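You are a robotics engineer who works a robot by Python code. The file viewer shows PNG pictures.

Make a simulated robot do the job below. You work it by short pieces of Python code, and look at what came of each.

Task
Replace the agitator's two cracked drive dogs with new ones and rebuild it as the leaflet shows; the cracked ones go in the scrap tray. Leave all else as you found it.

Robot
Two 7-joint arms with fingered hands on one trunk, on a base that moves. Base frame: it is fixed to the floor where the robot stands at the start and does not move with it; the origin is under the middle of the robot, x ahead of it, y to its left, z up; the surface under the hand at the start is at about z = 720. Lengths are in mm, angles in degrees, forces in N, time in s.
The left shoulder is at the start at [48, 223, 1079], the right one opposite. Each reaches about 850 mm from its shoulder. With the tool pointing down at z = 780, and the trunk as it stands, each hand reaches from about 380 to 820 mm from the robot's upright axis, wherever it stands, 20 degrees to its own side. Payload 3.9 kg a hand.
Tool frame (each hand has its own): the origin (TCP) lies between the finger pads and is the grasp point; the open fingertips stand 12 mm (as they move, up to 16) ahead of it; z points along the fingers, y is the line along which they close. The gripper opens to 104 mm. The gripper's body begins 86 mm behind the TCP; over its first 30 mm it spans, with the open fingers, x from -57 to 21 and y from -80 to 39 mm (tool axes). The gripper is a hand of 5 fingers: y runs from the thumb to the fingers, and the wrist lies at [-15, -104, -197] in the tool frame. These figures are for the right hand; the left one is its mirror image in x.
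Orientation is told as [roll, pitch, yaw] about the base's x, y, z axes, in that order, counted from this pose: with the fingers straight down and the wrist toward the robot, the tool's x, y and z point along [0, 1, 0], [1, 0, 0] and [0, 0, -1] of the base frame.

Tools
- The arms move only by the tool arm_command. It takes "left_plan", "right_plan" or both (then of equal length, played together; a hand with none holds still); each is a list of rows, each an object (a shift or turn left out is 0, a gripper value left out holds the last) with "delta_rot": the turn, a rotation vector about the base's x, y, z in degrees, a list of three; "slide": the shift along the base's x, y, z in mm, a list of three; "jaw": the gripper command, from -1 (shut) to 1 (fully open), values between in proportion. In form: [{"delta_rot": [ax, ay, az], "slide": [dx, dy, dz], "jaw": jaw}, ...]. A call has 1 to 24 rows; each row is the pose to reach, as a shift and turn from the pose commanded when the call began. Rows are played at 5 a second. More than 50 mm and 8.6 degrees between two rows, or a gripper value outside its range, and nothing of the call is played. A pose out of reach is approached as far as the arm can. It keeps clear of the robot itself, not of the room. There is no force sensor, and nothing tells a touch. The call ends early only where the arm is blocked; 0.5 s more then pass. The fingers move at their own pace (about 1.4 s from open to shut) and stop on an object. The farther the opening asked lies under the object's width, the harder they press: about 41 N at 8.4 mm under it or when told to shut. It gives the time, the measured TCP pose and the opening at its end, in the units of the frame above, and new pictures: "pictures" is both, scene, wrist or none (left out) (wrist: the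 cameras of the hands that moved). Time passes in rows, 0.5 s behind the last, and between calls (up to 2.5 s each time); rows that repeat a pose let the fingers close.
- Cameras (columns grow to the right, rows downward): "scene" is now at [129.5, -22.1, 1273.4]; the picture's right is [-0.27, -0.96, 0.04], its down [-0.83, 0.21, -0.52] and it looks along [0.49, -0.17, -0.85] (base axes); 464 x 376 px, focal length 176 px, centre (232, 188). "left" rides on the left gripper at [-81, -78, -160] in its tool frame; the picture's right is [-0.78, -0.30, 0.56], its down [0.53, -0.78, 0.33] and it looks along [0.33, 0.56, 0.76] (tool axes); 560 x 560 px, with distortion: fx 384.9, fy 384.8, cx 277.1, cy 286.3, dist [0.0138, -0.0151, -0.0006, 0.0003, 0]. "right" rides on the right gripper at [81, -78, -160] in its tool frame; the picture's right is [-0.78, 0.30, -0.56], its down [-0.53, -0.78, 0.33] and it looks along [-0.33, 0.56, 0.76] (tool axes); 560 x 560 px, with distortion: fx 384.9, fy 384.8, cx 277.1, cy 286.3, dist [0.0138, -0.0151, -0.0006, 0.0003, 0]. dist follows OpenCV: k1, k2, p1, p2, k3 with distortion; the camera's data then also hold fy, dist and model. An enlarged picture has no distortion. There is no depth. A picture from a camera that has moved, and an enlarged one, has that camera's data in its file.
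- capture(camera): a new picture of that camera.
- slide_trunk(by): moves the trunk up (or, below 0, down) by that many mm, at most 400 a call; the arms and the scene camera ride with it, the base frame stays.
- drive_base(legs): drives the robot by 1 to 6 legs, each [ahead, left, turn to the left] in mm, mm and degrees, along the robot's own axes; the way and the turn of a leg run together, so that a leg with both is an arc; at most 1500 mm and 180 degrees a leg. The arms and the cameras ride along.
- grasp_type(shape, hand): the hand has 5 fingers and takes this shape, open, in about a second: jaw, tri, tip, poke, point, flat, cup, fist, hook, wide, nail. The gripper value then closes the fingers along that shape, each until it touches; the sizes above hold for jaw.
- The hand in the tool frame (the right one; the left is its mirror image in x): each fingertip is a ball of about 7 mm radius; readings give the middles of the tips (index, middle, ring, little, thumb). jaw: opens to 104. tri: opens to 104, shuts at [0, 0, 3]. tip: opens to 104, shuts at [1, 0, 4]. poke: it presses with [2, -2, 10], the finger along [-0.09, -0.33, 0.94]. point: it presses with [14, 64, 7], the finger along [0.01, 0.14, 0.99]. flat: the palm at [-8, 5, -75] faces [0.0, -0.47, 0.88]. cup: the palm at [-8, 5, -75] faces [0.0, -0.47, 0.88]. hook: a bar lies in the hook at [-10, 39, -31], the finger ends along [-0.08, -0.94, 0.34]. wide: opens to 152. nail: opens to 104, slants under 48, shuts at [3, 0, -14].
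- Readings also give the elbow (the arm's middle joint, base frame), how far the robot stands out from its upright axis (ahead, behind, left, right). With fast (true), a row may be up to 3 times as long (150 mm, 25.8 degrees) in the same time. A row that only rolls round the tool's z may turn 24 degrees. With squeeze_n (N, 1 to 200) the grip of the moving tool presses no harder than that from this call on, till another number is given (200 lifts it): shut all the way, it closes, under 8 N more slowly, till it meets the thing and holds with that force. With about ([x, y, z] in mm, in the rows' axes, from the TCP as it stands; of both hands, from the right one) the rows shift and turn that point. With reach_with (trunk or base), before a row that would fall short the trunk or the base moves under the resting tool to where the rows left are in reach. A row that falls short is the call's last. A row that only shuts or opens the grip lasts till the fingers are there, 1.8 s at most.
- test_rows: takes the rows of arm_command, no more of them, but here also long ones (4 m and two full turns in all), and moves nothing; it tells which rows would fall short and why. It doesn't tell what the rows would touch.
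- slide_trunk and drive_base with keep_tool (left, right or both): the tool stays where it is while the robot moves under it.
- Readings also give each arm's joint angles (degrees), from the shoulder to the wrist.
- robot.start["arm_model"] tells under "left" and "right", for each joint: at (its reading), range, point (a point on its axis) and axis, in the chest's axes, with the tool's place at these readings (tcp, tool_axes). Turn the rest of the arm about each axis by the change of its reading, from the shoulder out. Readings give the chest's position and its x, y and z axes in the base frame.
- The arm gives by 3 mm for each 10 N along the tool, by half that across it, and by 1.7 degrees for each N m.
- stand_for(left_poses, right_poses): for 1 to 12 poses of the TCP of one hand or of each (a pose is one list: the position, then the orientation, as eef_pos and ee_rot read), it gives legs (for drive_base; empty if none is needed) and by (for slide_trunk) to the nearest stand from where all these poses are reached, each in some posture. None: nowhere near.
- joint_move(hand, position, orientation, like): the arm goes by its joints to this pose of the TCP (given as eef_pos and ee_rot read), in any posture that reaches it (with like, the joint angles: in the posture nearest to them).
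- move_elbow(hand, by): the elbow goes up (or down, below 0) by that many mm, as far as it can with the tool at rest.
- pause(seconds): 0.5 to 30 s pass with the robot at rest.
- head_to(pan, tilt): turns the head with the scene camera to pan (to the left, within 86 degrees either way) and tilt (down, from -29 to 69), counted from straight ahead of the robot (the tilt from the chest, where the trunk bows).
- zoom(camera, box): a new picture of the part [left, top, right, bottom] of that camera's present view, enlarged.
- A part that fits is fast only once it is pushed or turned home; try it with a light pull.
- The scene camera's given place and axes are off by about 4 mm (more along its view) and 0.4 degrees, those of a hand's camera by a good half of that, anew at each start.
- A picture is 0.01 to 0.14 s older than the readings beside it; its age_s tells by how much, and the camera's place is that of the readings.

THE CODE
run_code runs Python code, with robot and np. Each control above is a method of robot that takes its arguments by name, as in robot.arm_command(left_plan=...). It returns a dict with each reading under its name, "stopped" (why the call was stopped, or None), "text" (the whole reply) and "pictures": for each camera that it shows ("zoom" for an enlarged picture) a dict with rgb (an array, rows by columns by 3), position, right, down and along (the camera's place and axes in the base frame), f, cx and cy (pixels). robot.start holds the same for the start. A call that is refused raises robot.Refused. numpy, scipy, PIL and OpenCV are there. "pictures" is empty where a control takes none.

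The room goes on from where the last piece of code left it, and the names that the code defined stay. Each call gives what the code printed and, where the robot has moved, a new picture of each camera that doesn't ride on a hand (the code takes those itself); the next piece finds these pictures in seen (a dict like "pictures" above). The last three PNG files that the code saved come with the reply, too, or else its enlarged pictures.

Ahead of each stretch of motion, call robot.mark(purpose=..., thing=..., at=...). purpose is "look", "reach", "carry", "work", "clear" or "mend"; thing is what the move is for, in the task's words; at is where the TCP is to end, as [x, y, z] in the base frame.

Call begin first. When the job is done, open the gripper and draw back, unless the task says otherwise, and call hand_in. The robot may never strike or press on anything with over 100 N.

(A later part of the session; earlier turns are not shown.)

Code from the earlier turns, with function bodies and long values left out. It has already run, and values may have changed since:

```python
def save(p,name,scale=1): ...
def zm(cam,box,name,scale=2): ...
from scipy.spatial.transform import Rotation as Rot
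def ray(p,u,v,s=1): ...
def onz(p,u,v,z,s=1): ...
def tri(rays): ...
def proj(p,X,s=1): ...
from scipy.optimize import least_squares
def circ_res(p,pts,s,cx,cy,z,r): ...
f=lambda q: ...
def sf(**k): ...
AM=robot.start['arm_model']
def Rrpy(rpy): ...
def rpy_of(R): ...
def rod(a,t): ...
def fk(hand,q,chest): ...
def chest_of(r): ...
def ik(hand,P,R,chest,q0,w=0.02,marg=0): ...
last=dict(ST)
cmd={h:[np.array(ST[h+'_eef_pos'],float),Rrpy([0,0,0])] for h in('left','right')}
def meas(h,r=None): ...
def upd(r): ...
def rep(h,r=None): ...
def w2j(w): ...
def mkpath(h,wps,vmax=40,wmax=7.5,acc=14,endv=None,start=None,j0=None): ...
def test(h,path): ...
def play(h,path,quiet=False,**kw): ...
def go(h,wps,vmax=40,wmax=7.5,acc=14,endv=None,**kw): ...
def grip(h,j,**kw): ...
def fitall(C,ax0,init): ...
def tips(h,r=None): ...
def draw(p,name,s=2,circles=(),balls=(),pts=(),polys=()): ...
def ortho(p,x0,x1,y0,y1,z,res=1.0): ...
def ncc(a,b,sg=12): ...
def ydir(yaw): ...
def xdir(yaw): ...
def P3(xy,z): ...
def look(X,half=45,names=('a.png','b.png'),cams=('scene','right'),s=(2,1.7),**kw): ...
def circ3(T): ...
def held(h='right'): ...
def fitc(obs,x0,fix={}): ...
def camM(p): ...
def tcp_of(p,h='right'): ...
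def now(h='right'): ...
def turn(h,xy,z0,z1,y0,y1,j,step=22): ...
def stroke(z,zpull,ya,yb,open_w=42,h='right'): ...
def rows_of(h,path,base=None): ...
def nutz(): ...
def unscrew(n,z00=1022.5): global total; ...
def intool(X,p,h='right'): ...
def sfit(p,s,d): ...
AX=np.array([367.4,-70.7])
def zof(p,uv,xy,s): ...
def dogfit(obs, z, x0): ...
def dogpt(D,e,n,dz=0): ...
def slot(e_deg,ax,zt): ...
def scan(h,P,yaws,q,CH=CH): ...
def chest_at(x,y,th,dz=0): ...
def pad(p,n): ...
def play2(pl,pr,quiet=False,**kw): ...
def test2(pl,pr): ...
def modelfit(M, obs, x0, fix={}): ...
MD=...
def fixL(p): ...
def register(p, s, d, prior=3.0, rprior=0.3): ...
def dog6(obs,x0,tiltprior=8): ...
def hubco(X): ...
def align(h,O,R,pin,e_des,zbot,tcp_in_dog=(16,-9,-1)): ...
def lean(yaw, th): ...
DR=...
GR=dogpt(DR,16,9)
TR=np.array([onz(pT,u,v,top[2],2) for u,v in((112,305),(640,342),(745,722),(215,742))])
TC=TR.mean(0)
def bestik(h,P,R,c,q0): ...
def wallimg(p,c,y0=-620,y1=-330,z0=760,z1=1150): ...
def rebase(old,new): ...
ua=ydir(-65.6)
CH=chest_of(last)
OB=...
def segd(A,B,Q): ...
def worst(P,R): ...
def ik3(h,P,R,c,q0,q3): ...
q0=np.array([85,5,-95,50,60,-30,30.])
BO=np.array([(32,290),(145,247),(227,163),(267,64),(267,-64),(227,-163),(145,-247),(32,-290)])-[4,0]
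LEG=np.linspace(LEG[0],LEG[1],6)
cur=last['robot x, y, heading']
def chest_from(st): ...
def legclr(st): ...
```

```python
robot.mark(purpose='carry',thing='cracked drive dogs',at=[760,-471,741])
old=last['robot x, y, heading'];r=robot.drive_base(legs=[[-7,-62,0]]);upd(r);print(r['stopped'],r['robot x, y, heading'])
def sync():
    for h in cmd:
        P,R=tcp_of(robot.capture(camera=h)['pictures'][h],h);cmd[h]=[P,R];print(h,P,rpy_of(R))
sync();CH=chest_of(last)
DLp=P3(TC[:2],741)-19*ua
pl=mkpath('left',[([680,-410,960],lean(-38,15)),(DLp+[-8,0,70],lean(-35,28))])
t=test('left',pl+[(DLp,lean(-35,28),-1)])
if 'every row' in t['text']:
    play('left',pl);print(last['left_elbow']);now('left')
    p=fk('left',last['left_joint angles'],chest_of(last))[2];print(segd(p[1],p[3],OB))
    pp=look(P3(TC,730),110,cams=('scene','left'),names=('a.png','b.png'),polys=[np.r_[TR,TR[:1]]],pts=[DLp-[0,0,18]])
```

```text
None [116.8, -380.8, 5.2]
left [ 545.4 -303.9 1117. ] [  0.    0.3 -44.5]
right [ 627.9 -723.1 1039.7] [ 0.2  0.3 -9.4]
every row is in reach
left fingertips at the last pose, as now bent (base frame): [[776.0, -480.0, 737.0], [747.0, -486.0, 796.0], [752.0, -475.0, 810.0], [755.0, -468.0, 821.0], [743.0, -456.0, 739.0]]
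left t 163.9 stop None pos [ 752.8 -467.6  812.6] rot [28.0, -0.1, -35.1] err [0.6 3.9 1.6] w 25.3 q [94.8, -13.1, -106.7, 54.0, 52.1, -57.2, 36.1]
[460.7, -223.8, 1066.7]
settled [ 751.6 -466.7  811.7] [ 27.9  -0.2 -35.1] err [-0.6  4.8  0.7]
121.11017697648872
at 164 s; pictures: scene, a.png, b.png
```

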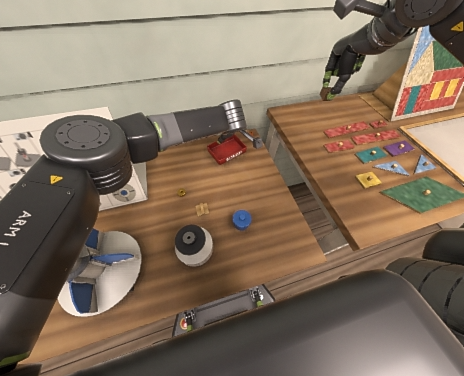

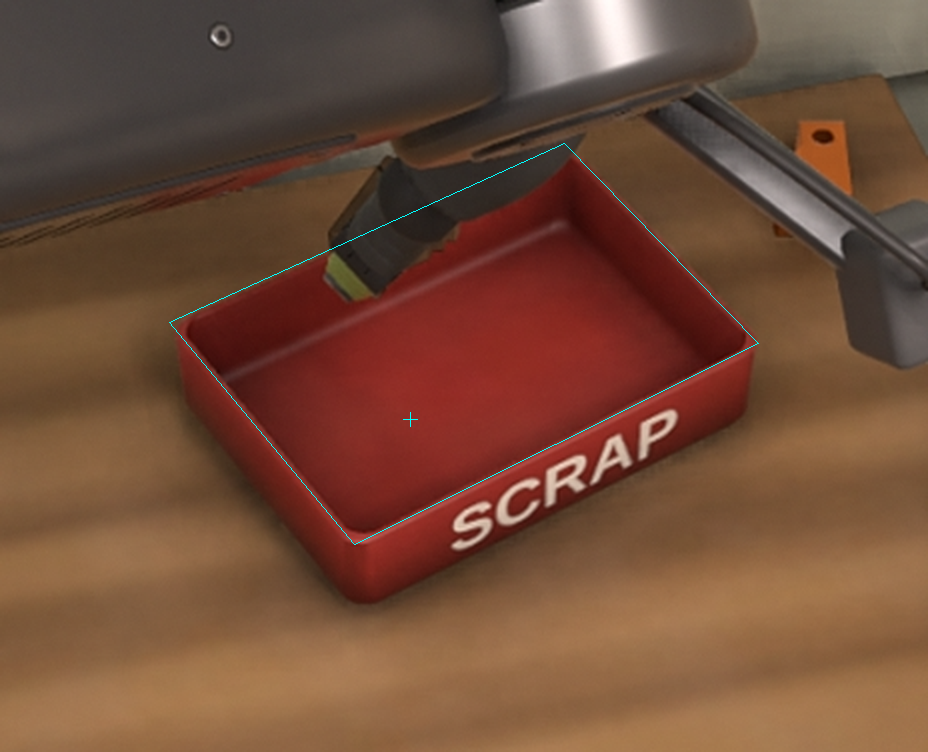

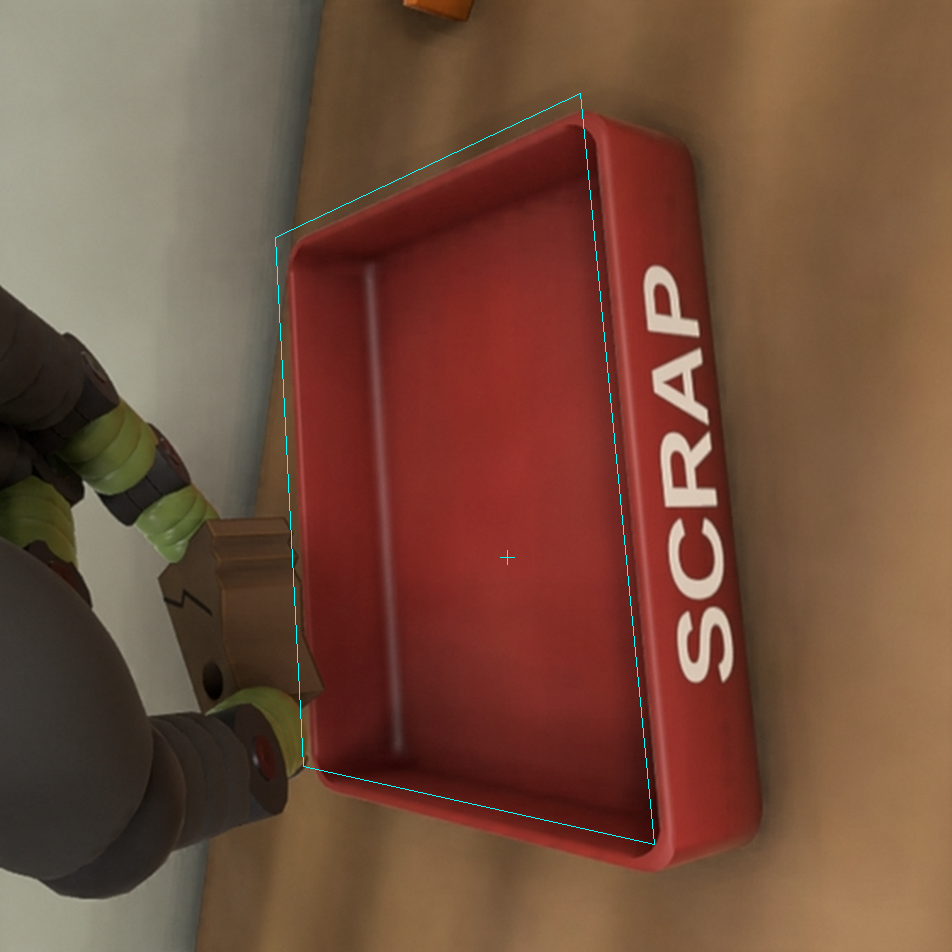

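```python
go('left',[(DLp+[0,-2,-0.5],)],acc=8,endv=4);print(last['left_elbow'])
robot.mark(purpose='clear',thing='cracked drive dog',at=[540,-110,1170])
grip('left',w2j(46),quiet=True)
pl=mkpath('left',[(DLp+[-8,0,70],lean(-35,28)),([680,-410,960],lean(-38,15),w2j(70)),([570,-260,1130],lean(-30,0),1.0),([540,-130,1190],lean(-15,0))])
DRp=P3(TC[:2],741.5)+28*ua
pr0=mkpath('right',[([700,-620,930],[0,0,-15]),(DRp+[0,0,65],[0,0,-20]),(DRp,)],endv=4)
pr=[(cmd['right'][0],cmd['right'][1],-1)]*7+pr0
q=np.array(last['left_joint angles']);CH=chest_of(last)
for P,R,j in pl[::2]:
    q,e=ik3('left',P,R,CH,q,-100);p=fk('left',q,CH)[2];print(P,p[3],round(min(segd(p[1],p[3],OB),segd(p[3],p[5],OB))),round(e,1))
print(len(pl),len(pr));ok=test2(pl,pr)
pp=look(P3(TC,730),80,cams=('left',),names=('b.png',),s=(1.5,))
```

```text
left t 165.7 stop None pos [ 760.4 -472.1  741.5] rot [28.1, -0.1, -35.1] err [0.2 1.4 1. ] w 25.3 q [79.8, -17.2, -95.2, 40.6, 35.8, -54.1, 28.7]
[440.2, -247.3, 990.4]
[ 759.8 -473.5  749.2] [ 442.1 -251.8 1005.5] 114 0.0
[ 752.9 -471.7  807. ] [ 455.3 -229.8 1044.4] 115 0.0
[ 727.1 -453.8  879.2] [ 464.1 -179.6 1105. ] 122 0.0
[ 690.7 -420.7  941.6] [ 453.2 -117.4 1162.3] 123 0.0
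[ 654.6 -383.6 1001.9] [ 425.4  -65.6 1209.9] 144 0.0
[ 617.3 -340.5 1057.3] [ 385.8  -15.9 1243.1] 169 0.0
[ 583.3 -289.3 1107.6] [ 339.7   29.2 1260.2] 192 0.0
[ 559.2 -226.9 1150.1] [ 295.5   64.9 1263.3] 203 0.0
[ 544.2 -159.2 1180.1] [ 260.6   91.3 1255.4] 208 0.0
[ 540. -130. 1190.] [ 248.9   99.9 1250.5] 210 0.0
19 24
every row is in reach
left fingertips at the last pose, as now bent (base frame): [[569.0, -137.0, 1186.0], [539.0, -120.0, 1237.0], [540.0, -104.0, 1246.0], [542.0, -92.0, 1253.0], [511.0, -120.0, 1187.0]]
right fingertips at the last pose, as now bent (base frame): [[796.0, -519.0, 738.0], [773.0, -519.0, 801.0], [765.0, -533.0, 808.0], [759.0, -544.0, 814.0], [757.0, -505.0, 739.0]]
at 167 s; pictures: scene, b.png
```

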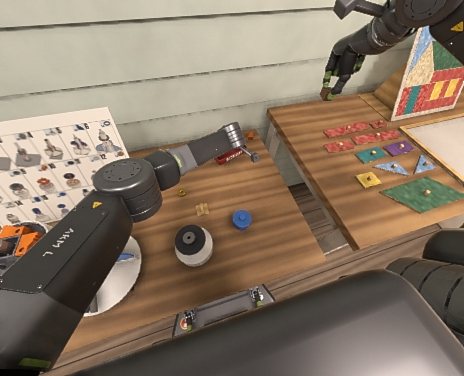

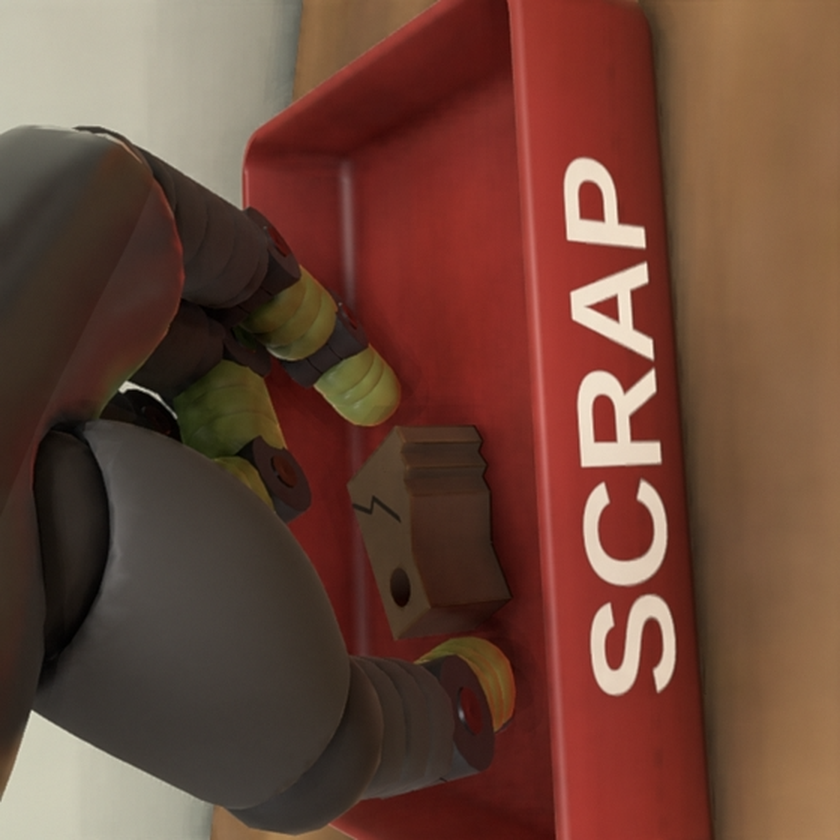

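```python
pl=mkpath('left',[(DLp+[-4,0,80],lean(-35,28)),([735,-455,970],lean(-32,22),w2j(70)),([665,-360,1140],lean(-25,8),1.0),([560,-170,1200],lean(-15,0))])
for q3 in(-70,-85):
    q=np.array(last['left_joint angles']);o=[]
    for P,R,j in pl[::2]:
        q,e=ik3('left',P,R,CH,q,q3);p=fk('left',q,CH)[2];o.append((round(min(segd(p[1],p[3],OB),segd(p[3],p[5],OB))),round(float(e))))
    print(q3,o)
pr=[(cmd['right'][0],cmd['right'][1],-1)]*7+pr0
print(len(pl),len(pr));ok=test2(pl,pr)
```

```text
-70 [(111, 0), (101, 0), (100, 0), (112, 0), (128, 0), (133, 0), (140, 0), (150, 0), (166, 0), (178, 0)]
-85 [(109, 0), (103, 0), (112, 0), (131, 0), (144, 0), (156, 0), (167, 0), (178, 0), (191, 0), (197, 0)]
20 24
every row is in reach
left fingertips at the last pose, as now bent (base frame): [[589.0, -177.0, 1196.0], [559.0, -160.0, 1247.0], [560.0, -144.0, 1256.0], [562.0, -132.0, 1263.0], [531.0, -160.0, 1197.0]]
right fingertips at the last pose, as now bent (base frame): [[796.0, -519.0, 738.0], [773.0, -519.0, 801.0], [765.0, -533.0, 808.0], [759.0, -544.0, 814.0], [757.0, -505.0, 739.0]]
at 167 s; pictures: scene
```

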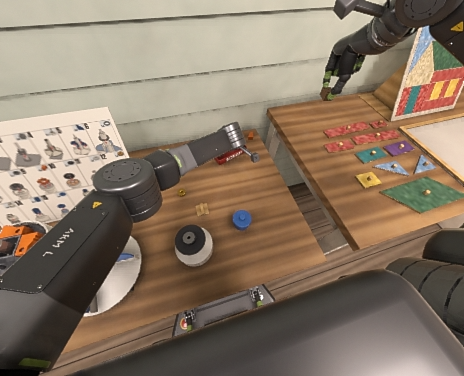

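```python
robot.mark(purpose='carry',thing='cracked drive dog',at=list(DRp))
play2(pl,pr);print(last['left_elbow']);now('right')
pp=look(P3(TC,730)+[20,-40,0],110,cams=('scene','right'),names=('a.png','b.png'))
```

```text
left t 173.3 stop None pos [ 559.8 -169.7 1199.8] rot [0.0, 0.1, -15.0] err [-0.2  0.3 -0.2] w 99.1 q [122.1, 42.5, -63.2, 96.2, 91.9, -101.0, 36.5]
right t 173.3 stop None pos [ 776.4 -511.4  742.4] rot [-0.1, -0.3, -20.0] err [-3.2  2.9  0.9] w 26.7 q [86.9, 27.7, -100.3, 74.4, -134.1, 66.9, -92.6]
[341.7, 72.2, 1200.5]
settled [ 777.5 -512.5  742.7] [ -0.2  -0.2 -19.9] err [-2.   1.8  1.2]
at 173 s; pictures: scene, a.png, b.png
```

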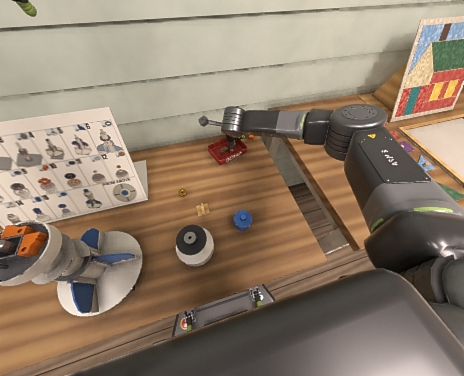

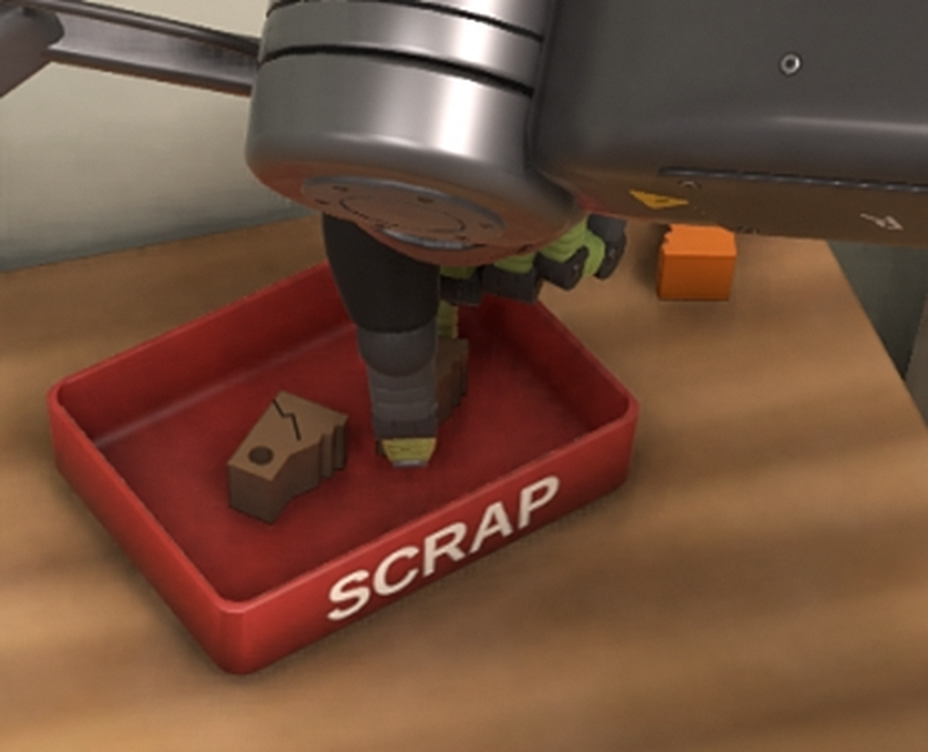

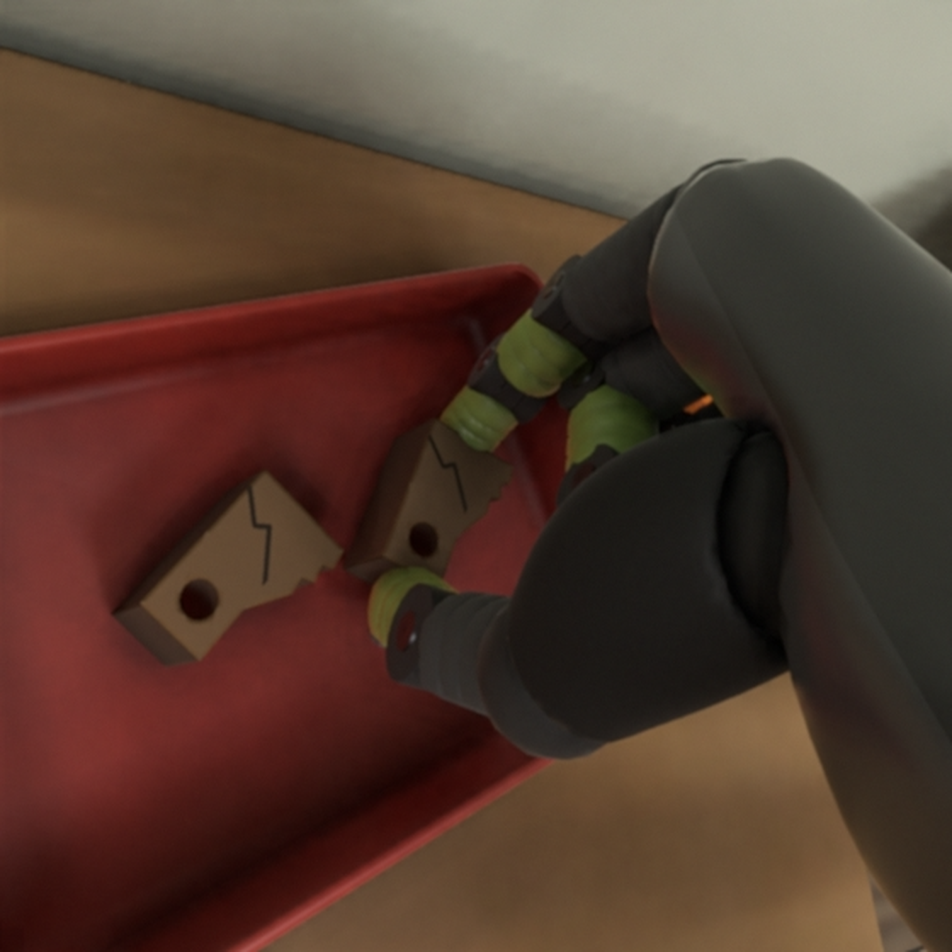

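```python
P,R=cmd['right'][0].copy(),cmd['right'][1]
robot.mark(purpose='clear',thing='cracked drive dog',at=list(P+[0,0,55]))
play('right',[(P+[0,0,-2.5],R,-1),(P+[0,0,-2.5],R,w2j(42))],quiet=True)
yR=DR[1]-180
Rg=Rot.from_rotvec(np.radians(-4)*xdir(yR)).as_matrix()@Rrpy([0,0,yR]);print(rpy_of(Rg),-Rg[:,2])
robot.mark(purpose='reach',thing='new drive dog',at=list(GR))
go('right',[(P+[0,0,42],),(P3((P[:2]+GR[:2])/2,797),),(GR+[-6,0,36],Rg)],acc=10);now('right')
pp=look(GR,45,cams=('right',),names=('b.png',),s=(2,))
ps=look(GR+[-20,30,10],110,cams=('scene',),names=('a.png',),s=(2,))
```

```text
[  0.   -4.  -10.2] [-0.1  0.   1. ]
right t 177.4 stop None pos [ 828.4 -608.8  774.9] rot [-0.1, -4.3, -10.4] err [-1.9  1.1  0.4] w 41.9 q [89.0, 37.7, -98.8, 69.0, -129.9, 51.3, -114.0]
settled [ 830.  -608.7  775.9] [  0.   -4.2 -10.3] err [-0.2  1.1  1.4]
at 177 s; pictures: scene, b.png, a.png
```

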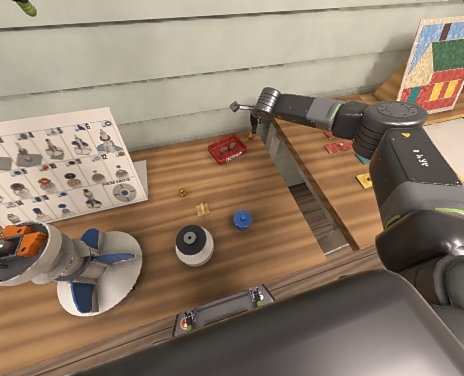

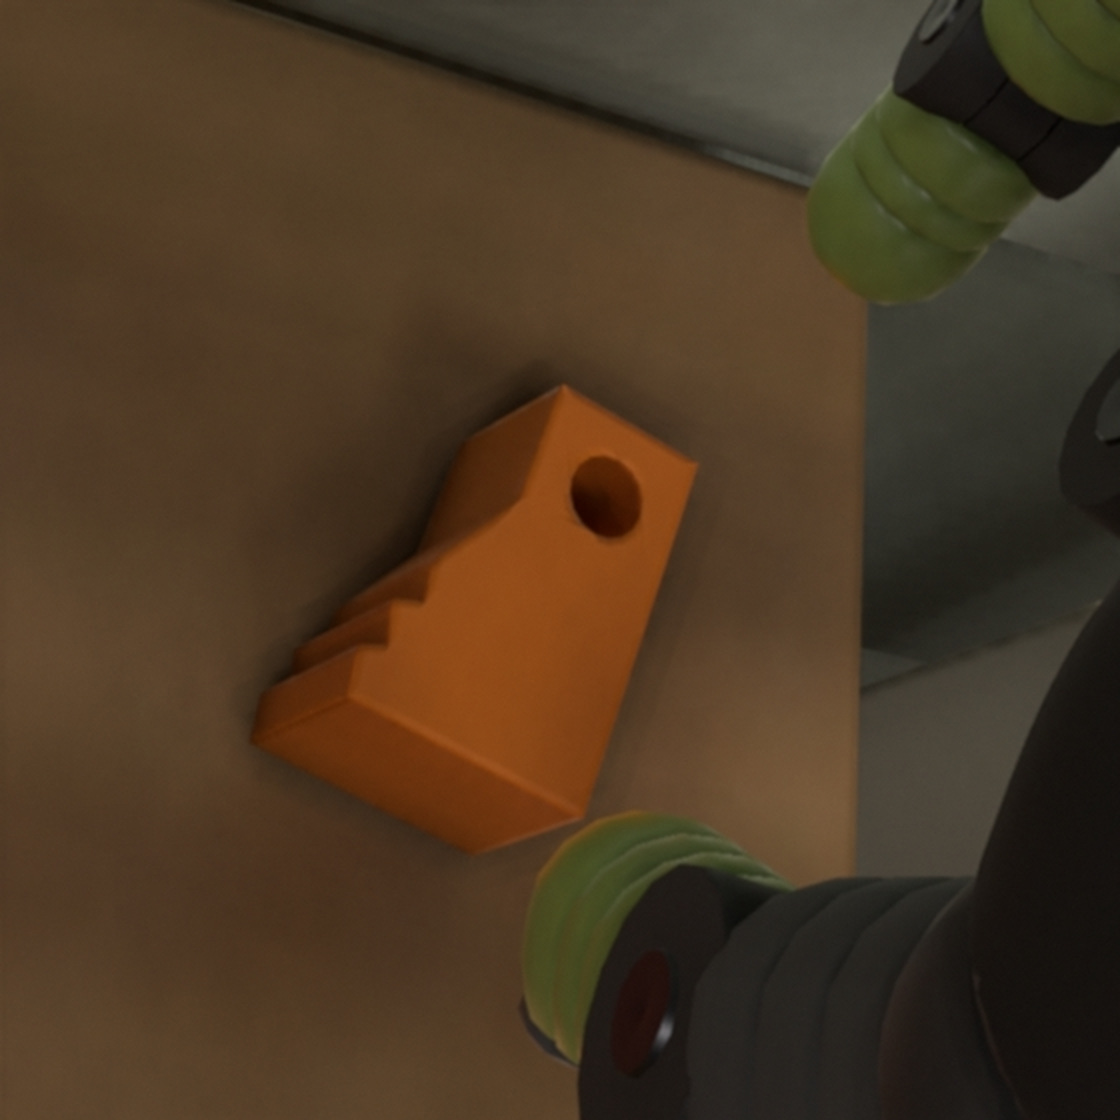

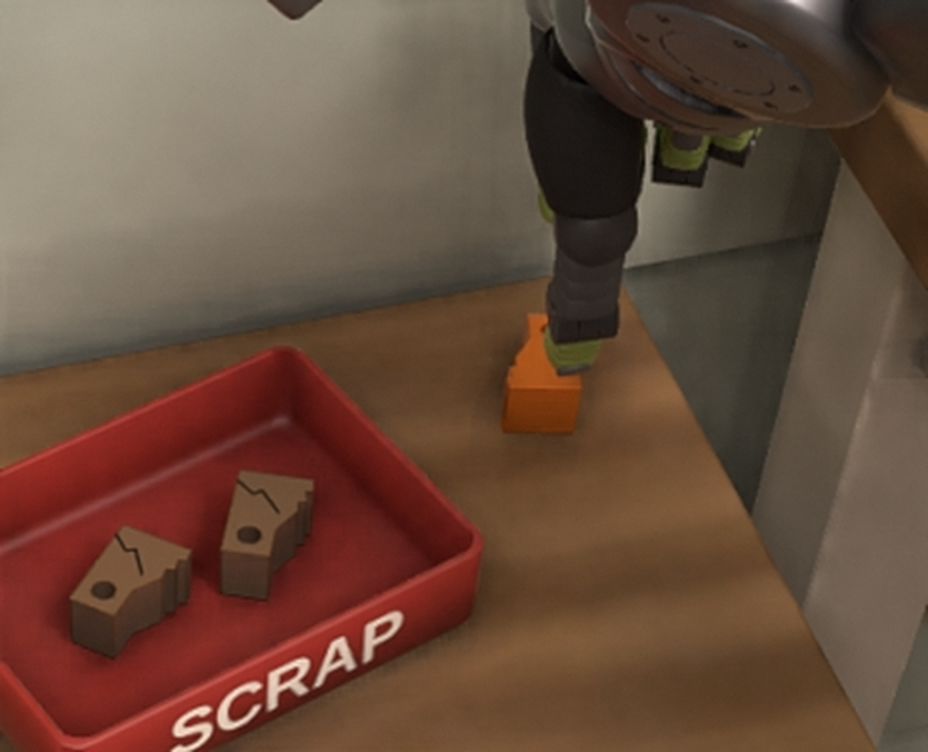

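```python
df=(pp[0],2,dict(ip=(698,463),it=(584,817),ot=(349,697),op=(564,385),h=(606,497),itb=(477,854),otb=(252,741),opb=(467,439)))
D=modelfit(MD,[df],[850,-620,738,170]);print(dogpt(D,16,9))
D2=modelfit(MD,[df],[850,-620,738,170],fix=dict(z=738.7));print(dogpt(D2,16,9))
c=(dogpt(D,16,8.5)+dogpt(D2,16,8.5))/2
P,R=tcp_of(pp[0]);d=c+[0,0,-5.5]-(P+R@[0,0,3.6]);print(d)
G=cmd['right'][0]+d;yR=D[1]-180
Rg=Rot.from_rotvec(np.radians(-3.5)*xdir(yR)).as_matrix()@Rrpy([0,0,yR])
go('right',[(G+[-1.5,0,15],Rg),(G,)],acc=5);now('right')
pp=look(GR,45,cams=('right',),names=('b.png',),s=(2,))
```

```text
[ 848.2 -620.8  739.2  169.9] rms 0.16
[ 834.  -609.1  739.2]
[ 848.4 -621.1  738.7  170. ] rms 0.16
[ 834.2 -609.4  738.7]
[  3.8  -1.  -38.8]
right t 178.9 stop None pos [ 831.7 -609.2  737.5] rot [0.0, -3.7, -10.4] err [-2.3  1.7  1.8] w 41.9 q [85.2, 35.1, -99.3, 63.6, -131.0, 47.3, -113.7]
settled [ 832.5 -609.   736.6] [ -0.1  -3.6 -10.2] err [-1.5  1.9  0.9]
at 179 s; pictures: scene, b.png
```

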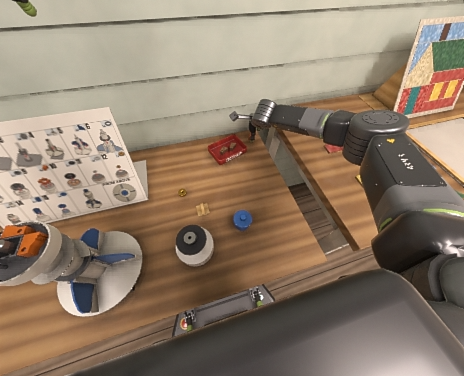

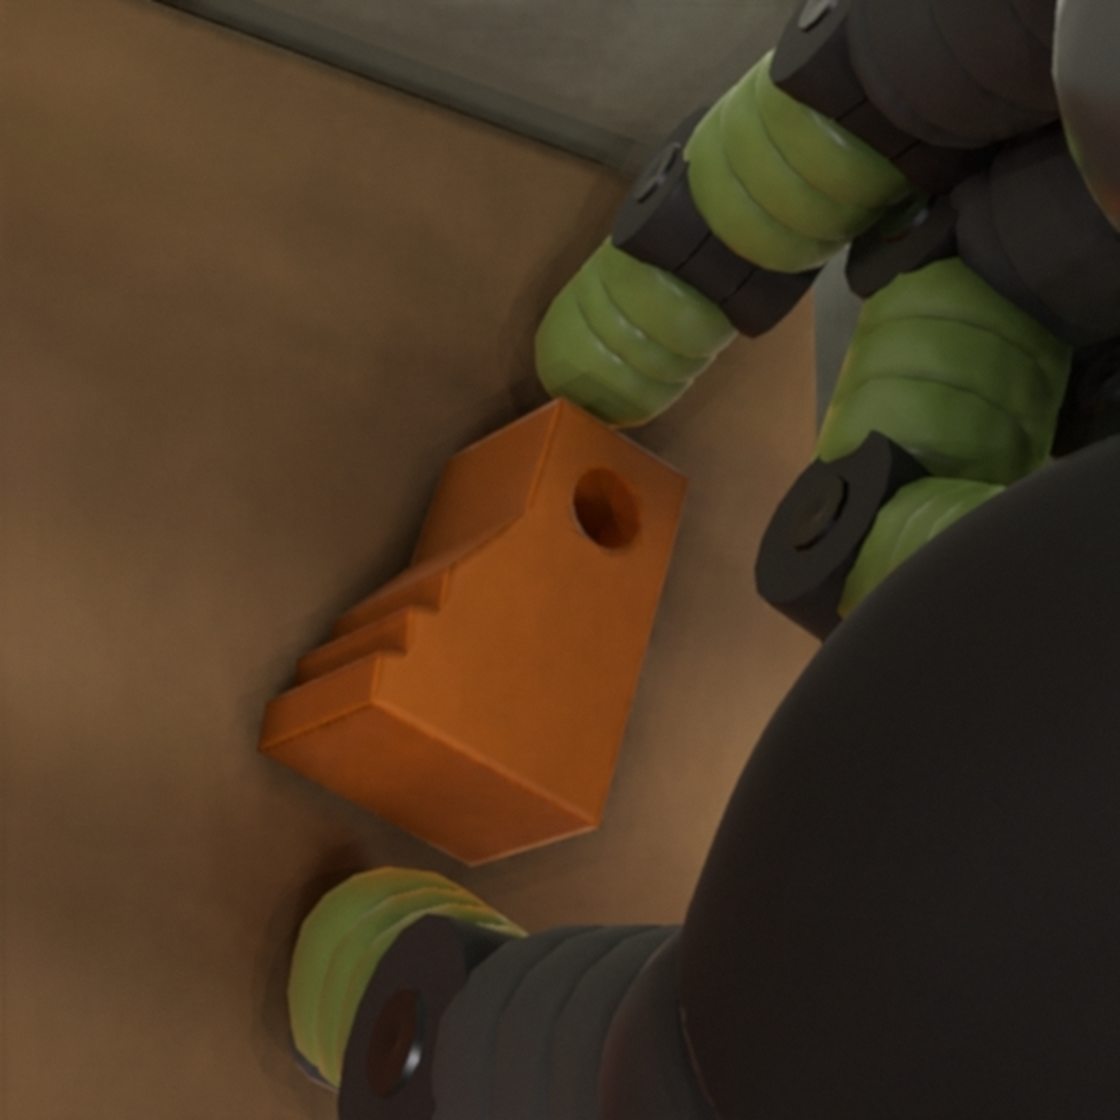

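```python
df=(pp[0],2,dict(ip=(689,477),it=(598,826),ot=(372,702),op=(561,397),h=(606,508),itb=(472,866),otb=(257,748),opb=(450,456)))
D=modelfit(MD,[df],[850,-620,738,170]);print(intool(dogpt(D,16,9),pp[0]))
play('right',[(G,Rg,-1)],squeeze_n=10)
robot.mark(purpose='carry',thing='new drive dog',at=[500,-250,738])
play('right',[(G+[-x,0,z],Rg,-1) for x,z in ((0,0),(0,1),(0.5,5),(2,12),(5,22),(10,32))]);print(last['right_fingertips'])
pp=look(GR+[-10,0,30],45,cams=('right',),names=('b.png',),s=(1.6,))
CH=chest_of(last);cur=last['robot x, y, heading']
c0=chest_from((4,-1,0.3))
def rng(P,c):
    out=[]
    for sgn in(1,-1):
        q=np.array([90,55,-105,100,-135,51,-104.]);ok=None
        for yaw in np.arange(-20,sgn*200,sgn*10):
            q,e=ik('right',P,Rrpy([0,0,yaw]),c,q,marg=4)
            if e>0.5: break
            ok=yaw
        out.append(ok)
    return out
for sp in((490,-225),(520,-250),(450,-215)): print('S0',sp,rng(P3(sp,738),c0))
for sp in((620,-420),(600,-520),(560,-590),(650,-330)): print('here',sp,rng(P3(sp,738),CH))
```

```text
[ 847.3 -620.9  739.7  170. ] rms 0.16
[-0.2  0.8 -3. ]
right t 180.5 stop None pos [ 831.6 -609.3  737.5] rot [0.0, -3.7, -10.4] err [-2.4  1.6  1.8] w 27.6 q [85.2, 35.1, -99.3, 63.7, -131.0, 47.3, -113.7]
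right t 182.2 stop None pos [ 821.4 -607.9  770.6] rot [0.0, -3.8, -10.4] err [-2.6  3.   2.9] w 27.5 q [88.4, 38.4, -98.8, 70.4, -130.4, 51.7, -113.1]
[[-1.0, 19.2, 4.2], [-7.5, -2.6, -58.3], [-25.0, -5.1, -65.3], [-36.7, -5.3, -69.6], [0.3, -23.1, 2.3]]
S0 (490, -225) [np.int64(40), np.int64(-190)]
S0 (520, -250) [np.int64(30), np.int64(-190)]
S0 (450, -215) [np.int64(50), np.int64(-190)]
here (620, -420) [np.int64(60), np.int64(-190)]
here (600, -520) [np.int64(50), np.int64(-190)]
here (560, -590) [np.int64(50), np.int64(-190)]
here (650, -330) [np.int64(60), np.int64(-90)]
at 182 s; pictures: scene, b.png
```

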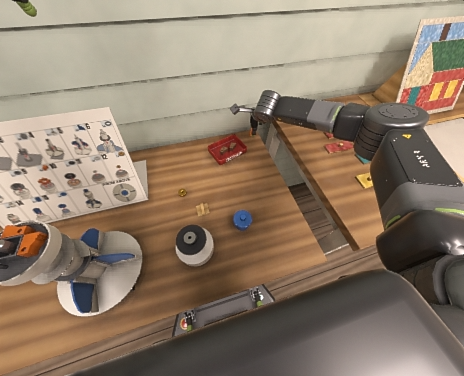

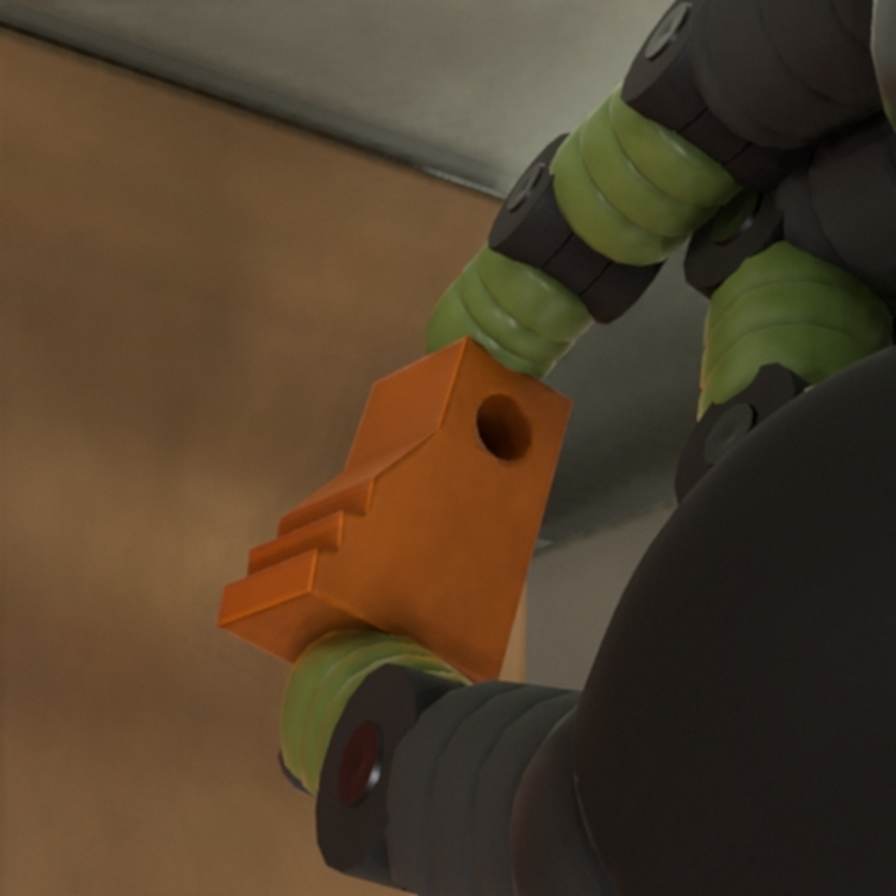

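```python
O,R,x=dog6([(pp[0],1.6,dict(ip=(571,402),ot=(310,592),op=(468,337),h=(504,427),otb=(217,625),opb=(373,384),k=(441,431)))],[837,-620,772,170],tiltprior=4)
cT=intool(O+R@[16,-9,0],pp[0]);print(cT)
y1=40
R1_=Rot.from_rotvec(np.radians(-3.0)*xdir(y1)).as_matrix()@Rrpy([0,0,y1])
Ps=np.array([615,-490,735.3])
pth=mkpath('right',[([760,-580,800],),(Ps+[15,-10,45],R1_),(Ps,)],endv=4)
tp=turn('right',Ps[:2],740,740,y1,y1-180,w2j(58),step=23)
t=test('right',pth[::2]+[pth[-1]]+tp)
if 'every row' in t['text']:
    robot.mark(purpose='carry',thing='new drive dog',at=list(Ps))
    play('right',pth);now('right')
    pp=look(Ps,45,cams=('right',),names=('b.png',),s=(1.6,))
```

```text
dog [ 833.3 -620.6  773.9] e 169.9 tilt about e, about left [-1.1 -0.1] rms 0.21
[ 0.2 -3.2 -4.5]
every row is in reach
right fingertips at the last pose, as now bent (base frame): [[599.0, -500.0, 737.0], [611.0, -479.0, 799.0], [601.0, -465.0, 806.0], [594.0, -456.0, 811.0], [631.0, -473.0, 738.0]]
right t 186.1 stop None pos [ 613.8 -486.9  737.6] rot [-0.1, -3.4, 39.8] err [-1.2  3.1  2.3] w 27.2 q [85.7, 52.0, -105.5, 111.6, -137.4, 37.6, -131.9]
settled [ 616.  -486.5  737.4] [ 0.  -3.4 40. ] err [1.  3.5 2.1]
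at 186 s; pictures: scene, b.png
```

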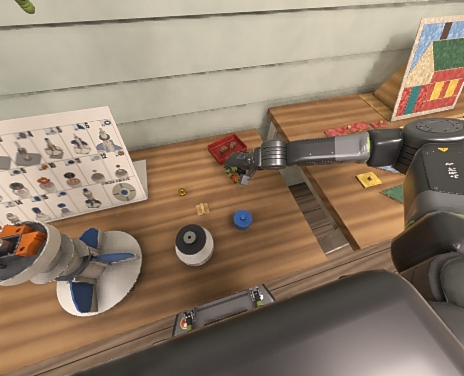

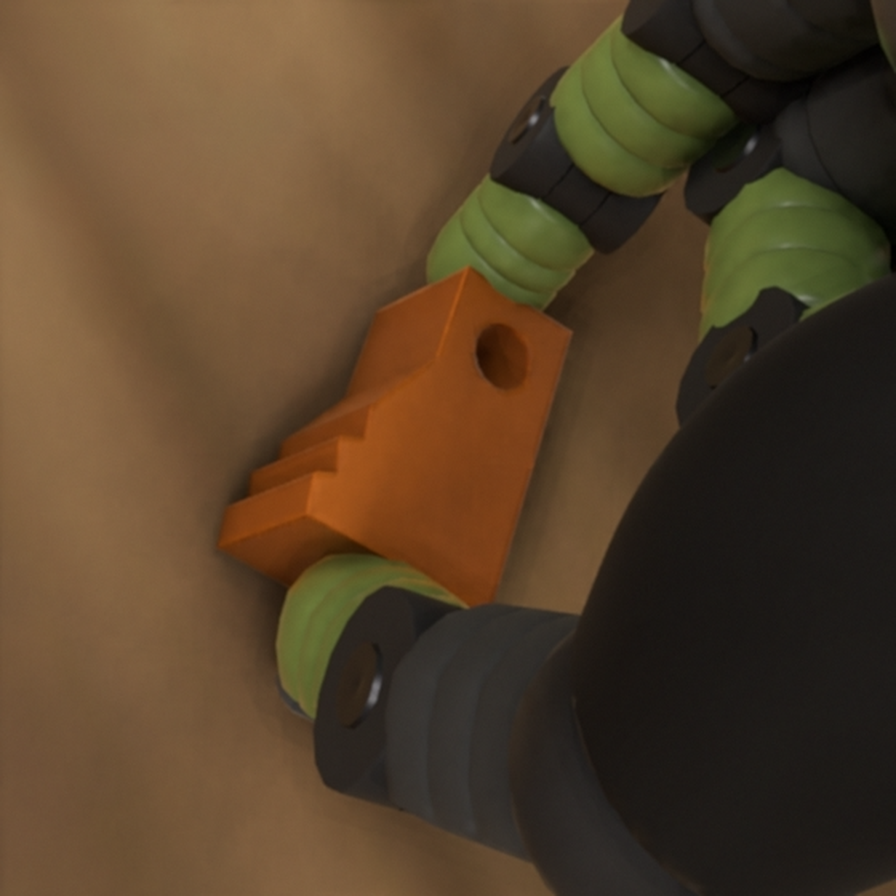

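```python
P=cmd['right'][0]+[0,0,-2.2];R=cmd['right'][1]
Cc=P+R@[0,-2.5,0]
robot.mark(purpose='reach',thing='new drive dog (turn the grip round)',at=list(Cc))
play('right',[(P,R,-1),(P,R,w2j(58))]+[(P3(Cc,739),Rrpy([0,0,y1-5]),w2j(58))]+turn('right',Cc[:2],739,739,y1-5,y1-180,w2j(58),step=23));now('right')
pp=look(Cc,45,cams=('right',),names=('b.png',),s=(2,))
```

```text
right t 190.4 stop None pos [ 611.3 -489.6  739.8] rot [-0.1, -0.4, -140.1] err [-1.8  2.   0.8] w 58.6 q [91.7, 13.4, -110.2, 63.2, -75.4, 104.6, 14.6]
settled [ 611.9 -490.1  740.4] [  -0.    -0.5 -140. ] err [-1.2  1.5  1.4]
at 190 s; pictures: scene, b.png
```

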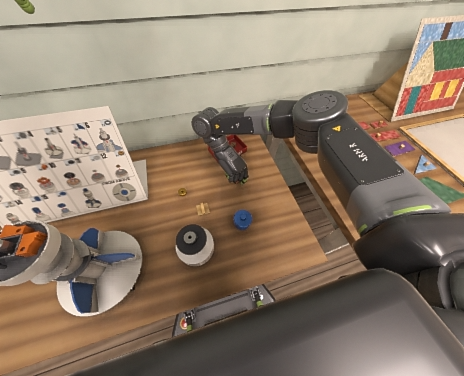

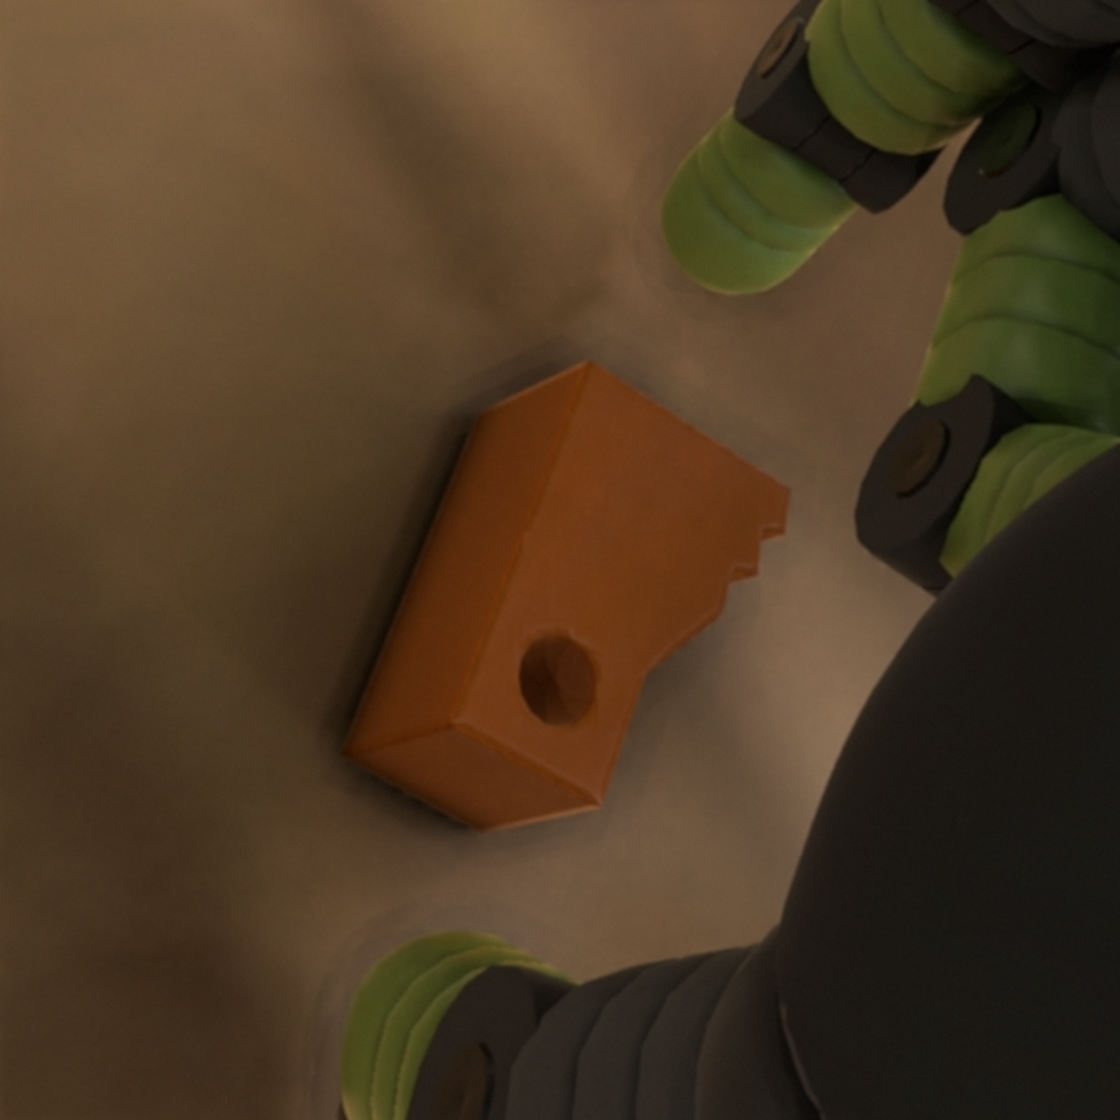

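```python
df=(pp[0],2,dict(ip=(455,720),it=(588,361),ot=(791,488),op=(602,804),h=(559,678),ipb=(342,753),itb=(480,416),opb=(481,831)))
D=modelfit(MD,[df],[620,-480,739,-140]);cT=intool(dogpt(D,16,9),pp[0]);print(cT)
P,R=tcp_of(pp[0]);d=dogpt(D,16,9,-1.0)-P+1.0*ydir(D[1]);G=cmd['right'][0]+d;Rg=Rrpy([0,0.4,D[1]]);print(d)
play('right',[(cmd['right'][0]+d*0.6,Rg,w2j(52)),(G,Rg,w2j(46)),(G,Rg,-1)],squeeze_n=10)
robot.mark(purpose='carry',thing='new drive dog',at=[340,-74,990])
pth=[(G+[0,0,z],Rg,-1) for z in (0,1)]+mkpath('right',[(G+[0,0,70],),([570,-520,950],[0,0,-110]),([530,-560,1075],[0,0,-79])],acc=9,start=(G+[0,0,1],Rg))
t=test('right',pth)
if 'every row' in t['text']:
    play('right',pth);print(last['right_fingertips'],last['right_elbow'],last['left_elbow'])
    pp=look(cmd['right'][0],45,cams=('right',),names=('b.png',),s=(1.6,))
```

```text
[ 631.3 -485.   738.6 -140.6] rms 0.31
[-0.6 -2.2  1.8]
[ 0.5  1.3 -2.8]
right t 192.8 stop None pos [ 611.7 -487.9  737.7] rot [-0.2, 0.4, -140.8] err [-1.9  2.5  1.5] w 27.6 q [91.5, 13.9, -110.0, 63.7, -75.5, 103.7, 15.2]
every row is in reach
right fingertips at the last pose, as now bent (base frame): [[532.0, -575.0, 1072.0], [519.0, -556.0, 1129.0], [503.0, -555.0, 1137.0], [493.0, -557.0, 1143.0], [524.0, -535.0, 1073.0]]
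right t 196.7 stop None pos [ 527.3 -559.7 1075.6] rot [-0.5, 0.0, -79.3] err [-2.7  0.3  0.6] w 27.4 q [151.1, 29.8, -119.5, 109.9, -66.0, 111.0, -34.0]
[[0.8, 18.5, 3.4], [-8.7, -1.8, -59.0], [-25.4, -4.0, -65.6], [-37.1, -4.8, -70.7], [1.2, -23.2, 2.8]] [373.4, -734.0, 1314.5] [343.6, 69.7, 1202.8]
at 197 s; pictures: scene, b.png
```

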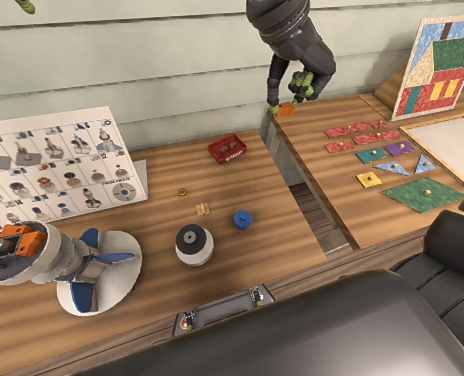

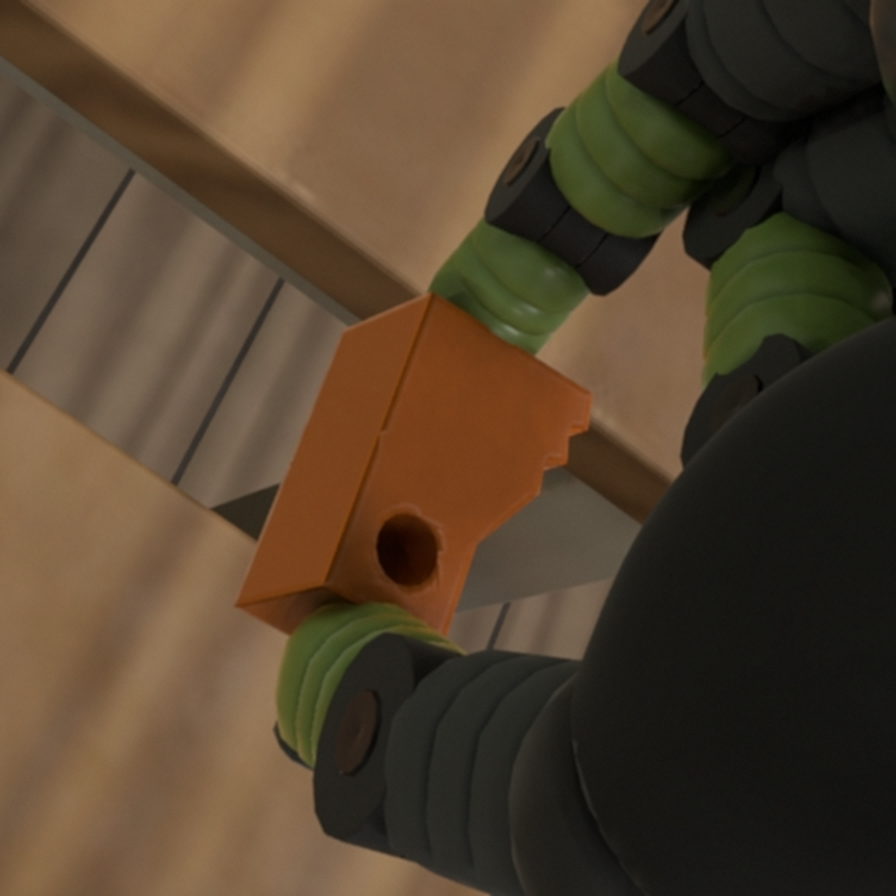

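```python
O,R,x=dog6([(pp[0],1.6,dict(ip=(326,587),it=(432,292),ot=(591,392),h=(409,550),ipb=(235,604),itb=(346,328),k=(476,543)))],[535,-545,1077,-79],tiltprior=4)
P,Rh=tcp_of(pp[0]);DOGT=(Rh.T@(O-P),Rh.T@R);print(intool(O+R@[16,-9,0],pp[0]))
robot.mark(purpose='carry',thing='new drive dog',at=[340,-74,990])
r=robot.drive_base(legs=[[-88,388,-5]]);upd(r);print(r['stopped'],r['robot x, y, heading'],r['chest position']);sync()
pp=look(P3(AX,992),45,cams=('scene','right'),names=('a.png','b.png'),s=(2.4,1.7))
```

```text
dog [ 535.1 -538.8 1078.3] e -78.5 tilt about e, about left [ 1.3 -0.9] rms 0.14
[ 0.1 -3.2 -2. ]
None [4.6, -1.2, 1.4] [8.1, 1.3, 1089.5]
left [ 463.7  185.9 1199.8] [ -0.2  -0.1 -18.8]
right [ 405.9 -204.4 1076.9] [ -0.3  -0.1 -83. ]
at 199 s; pictures: scene, a.png, b.png
```

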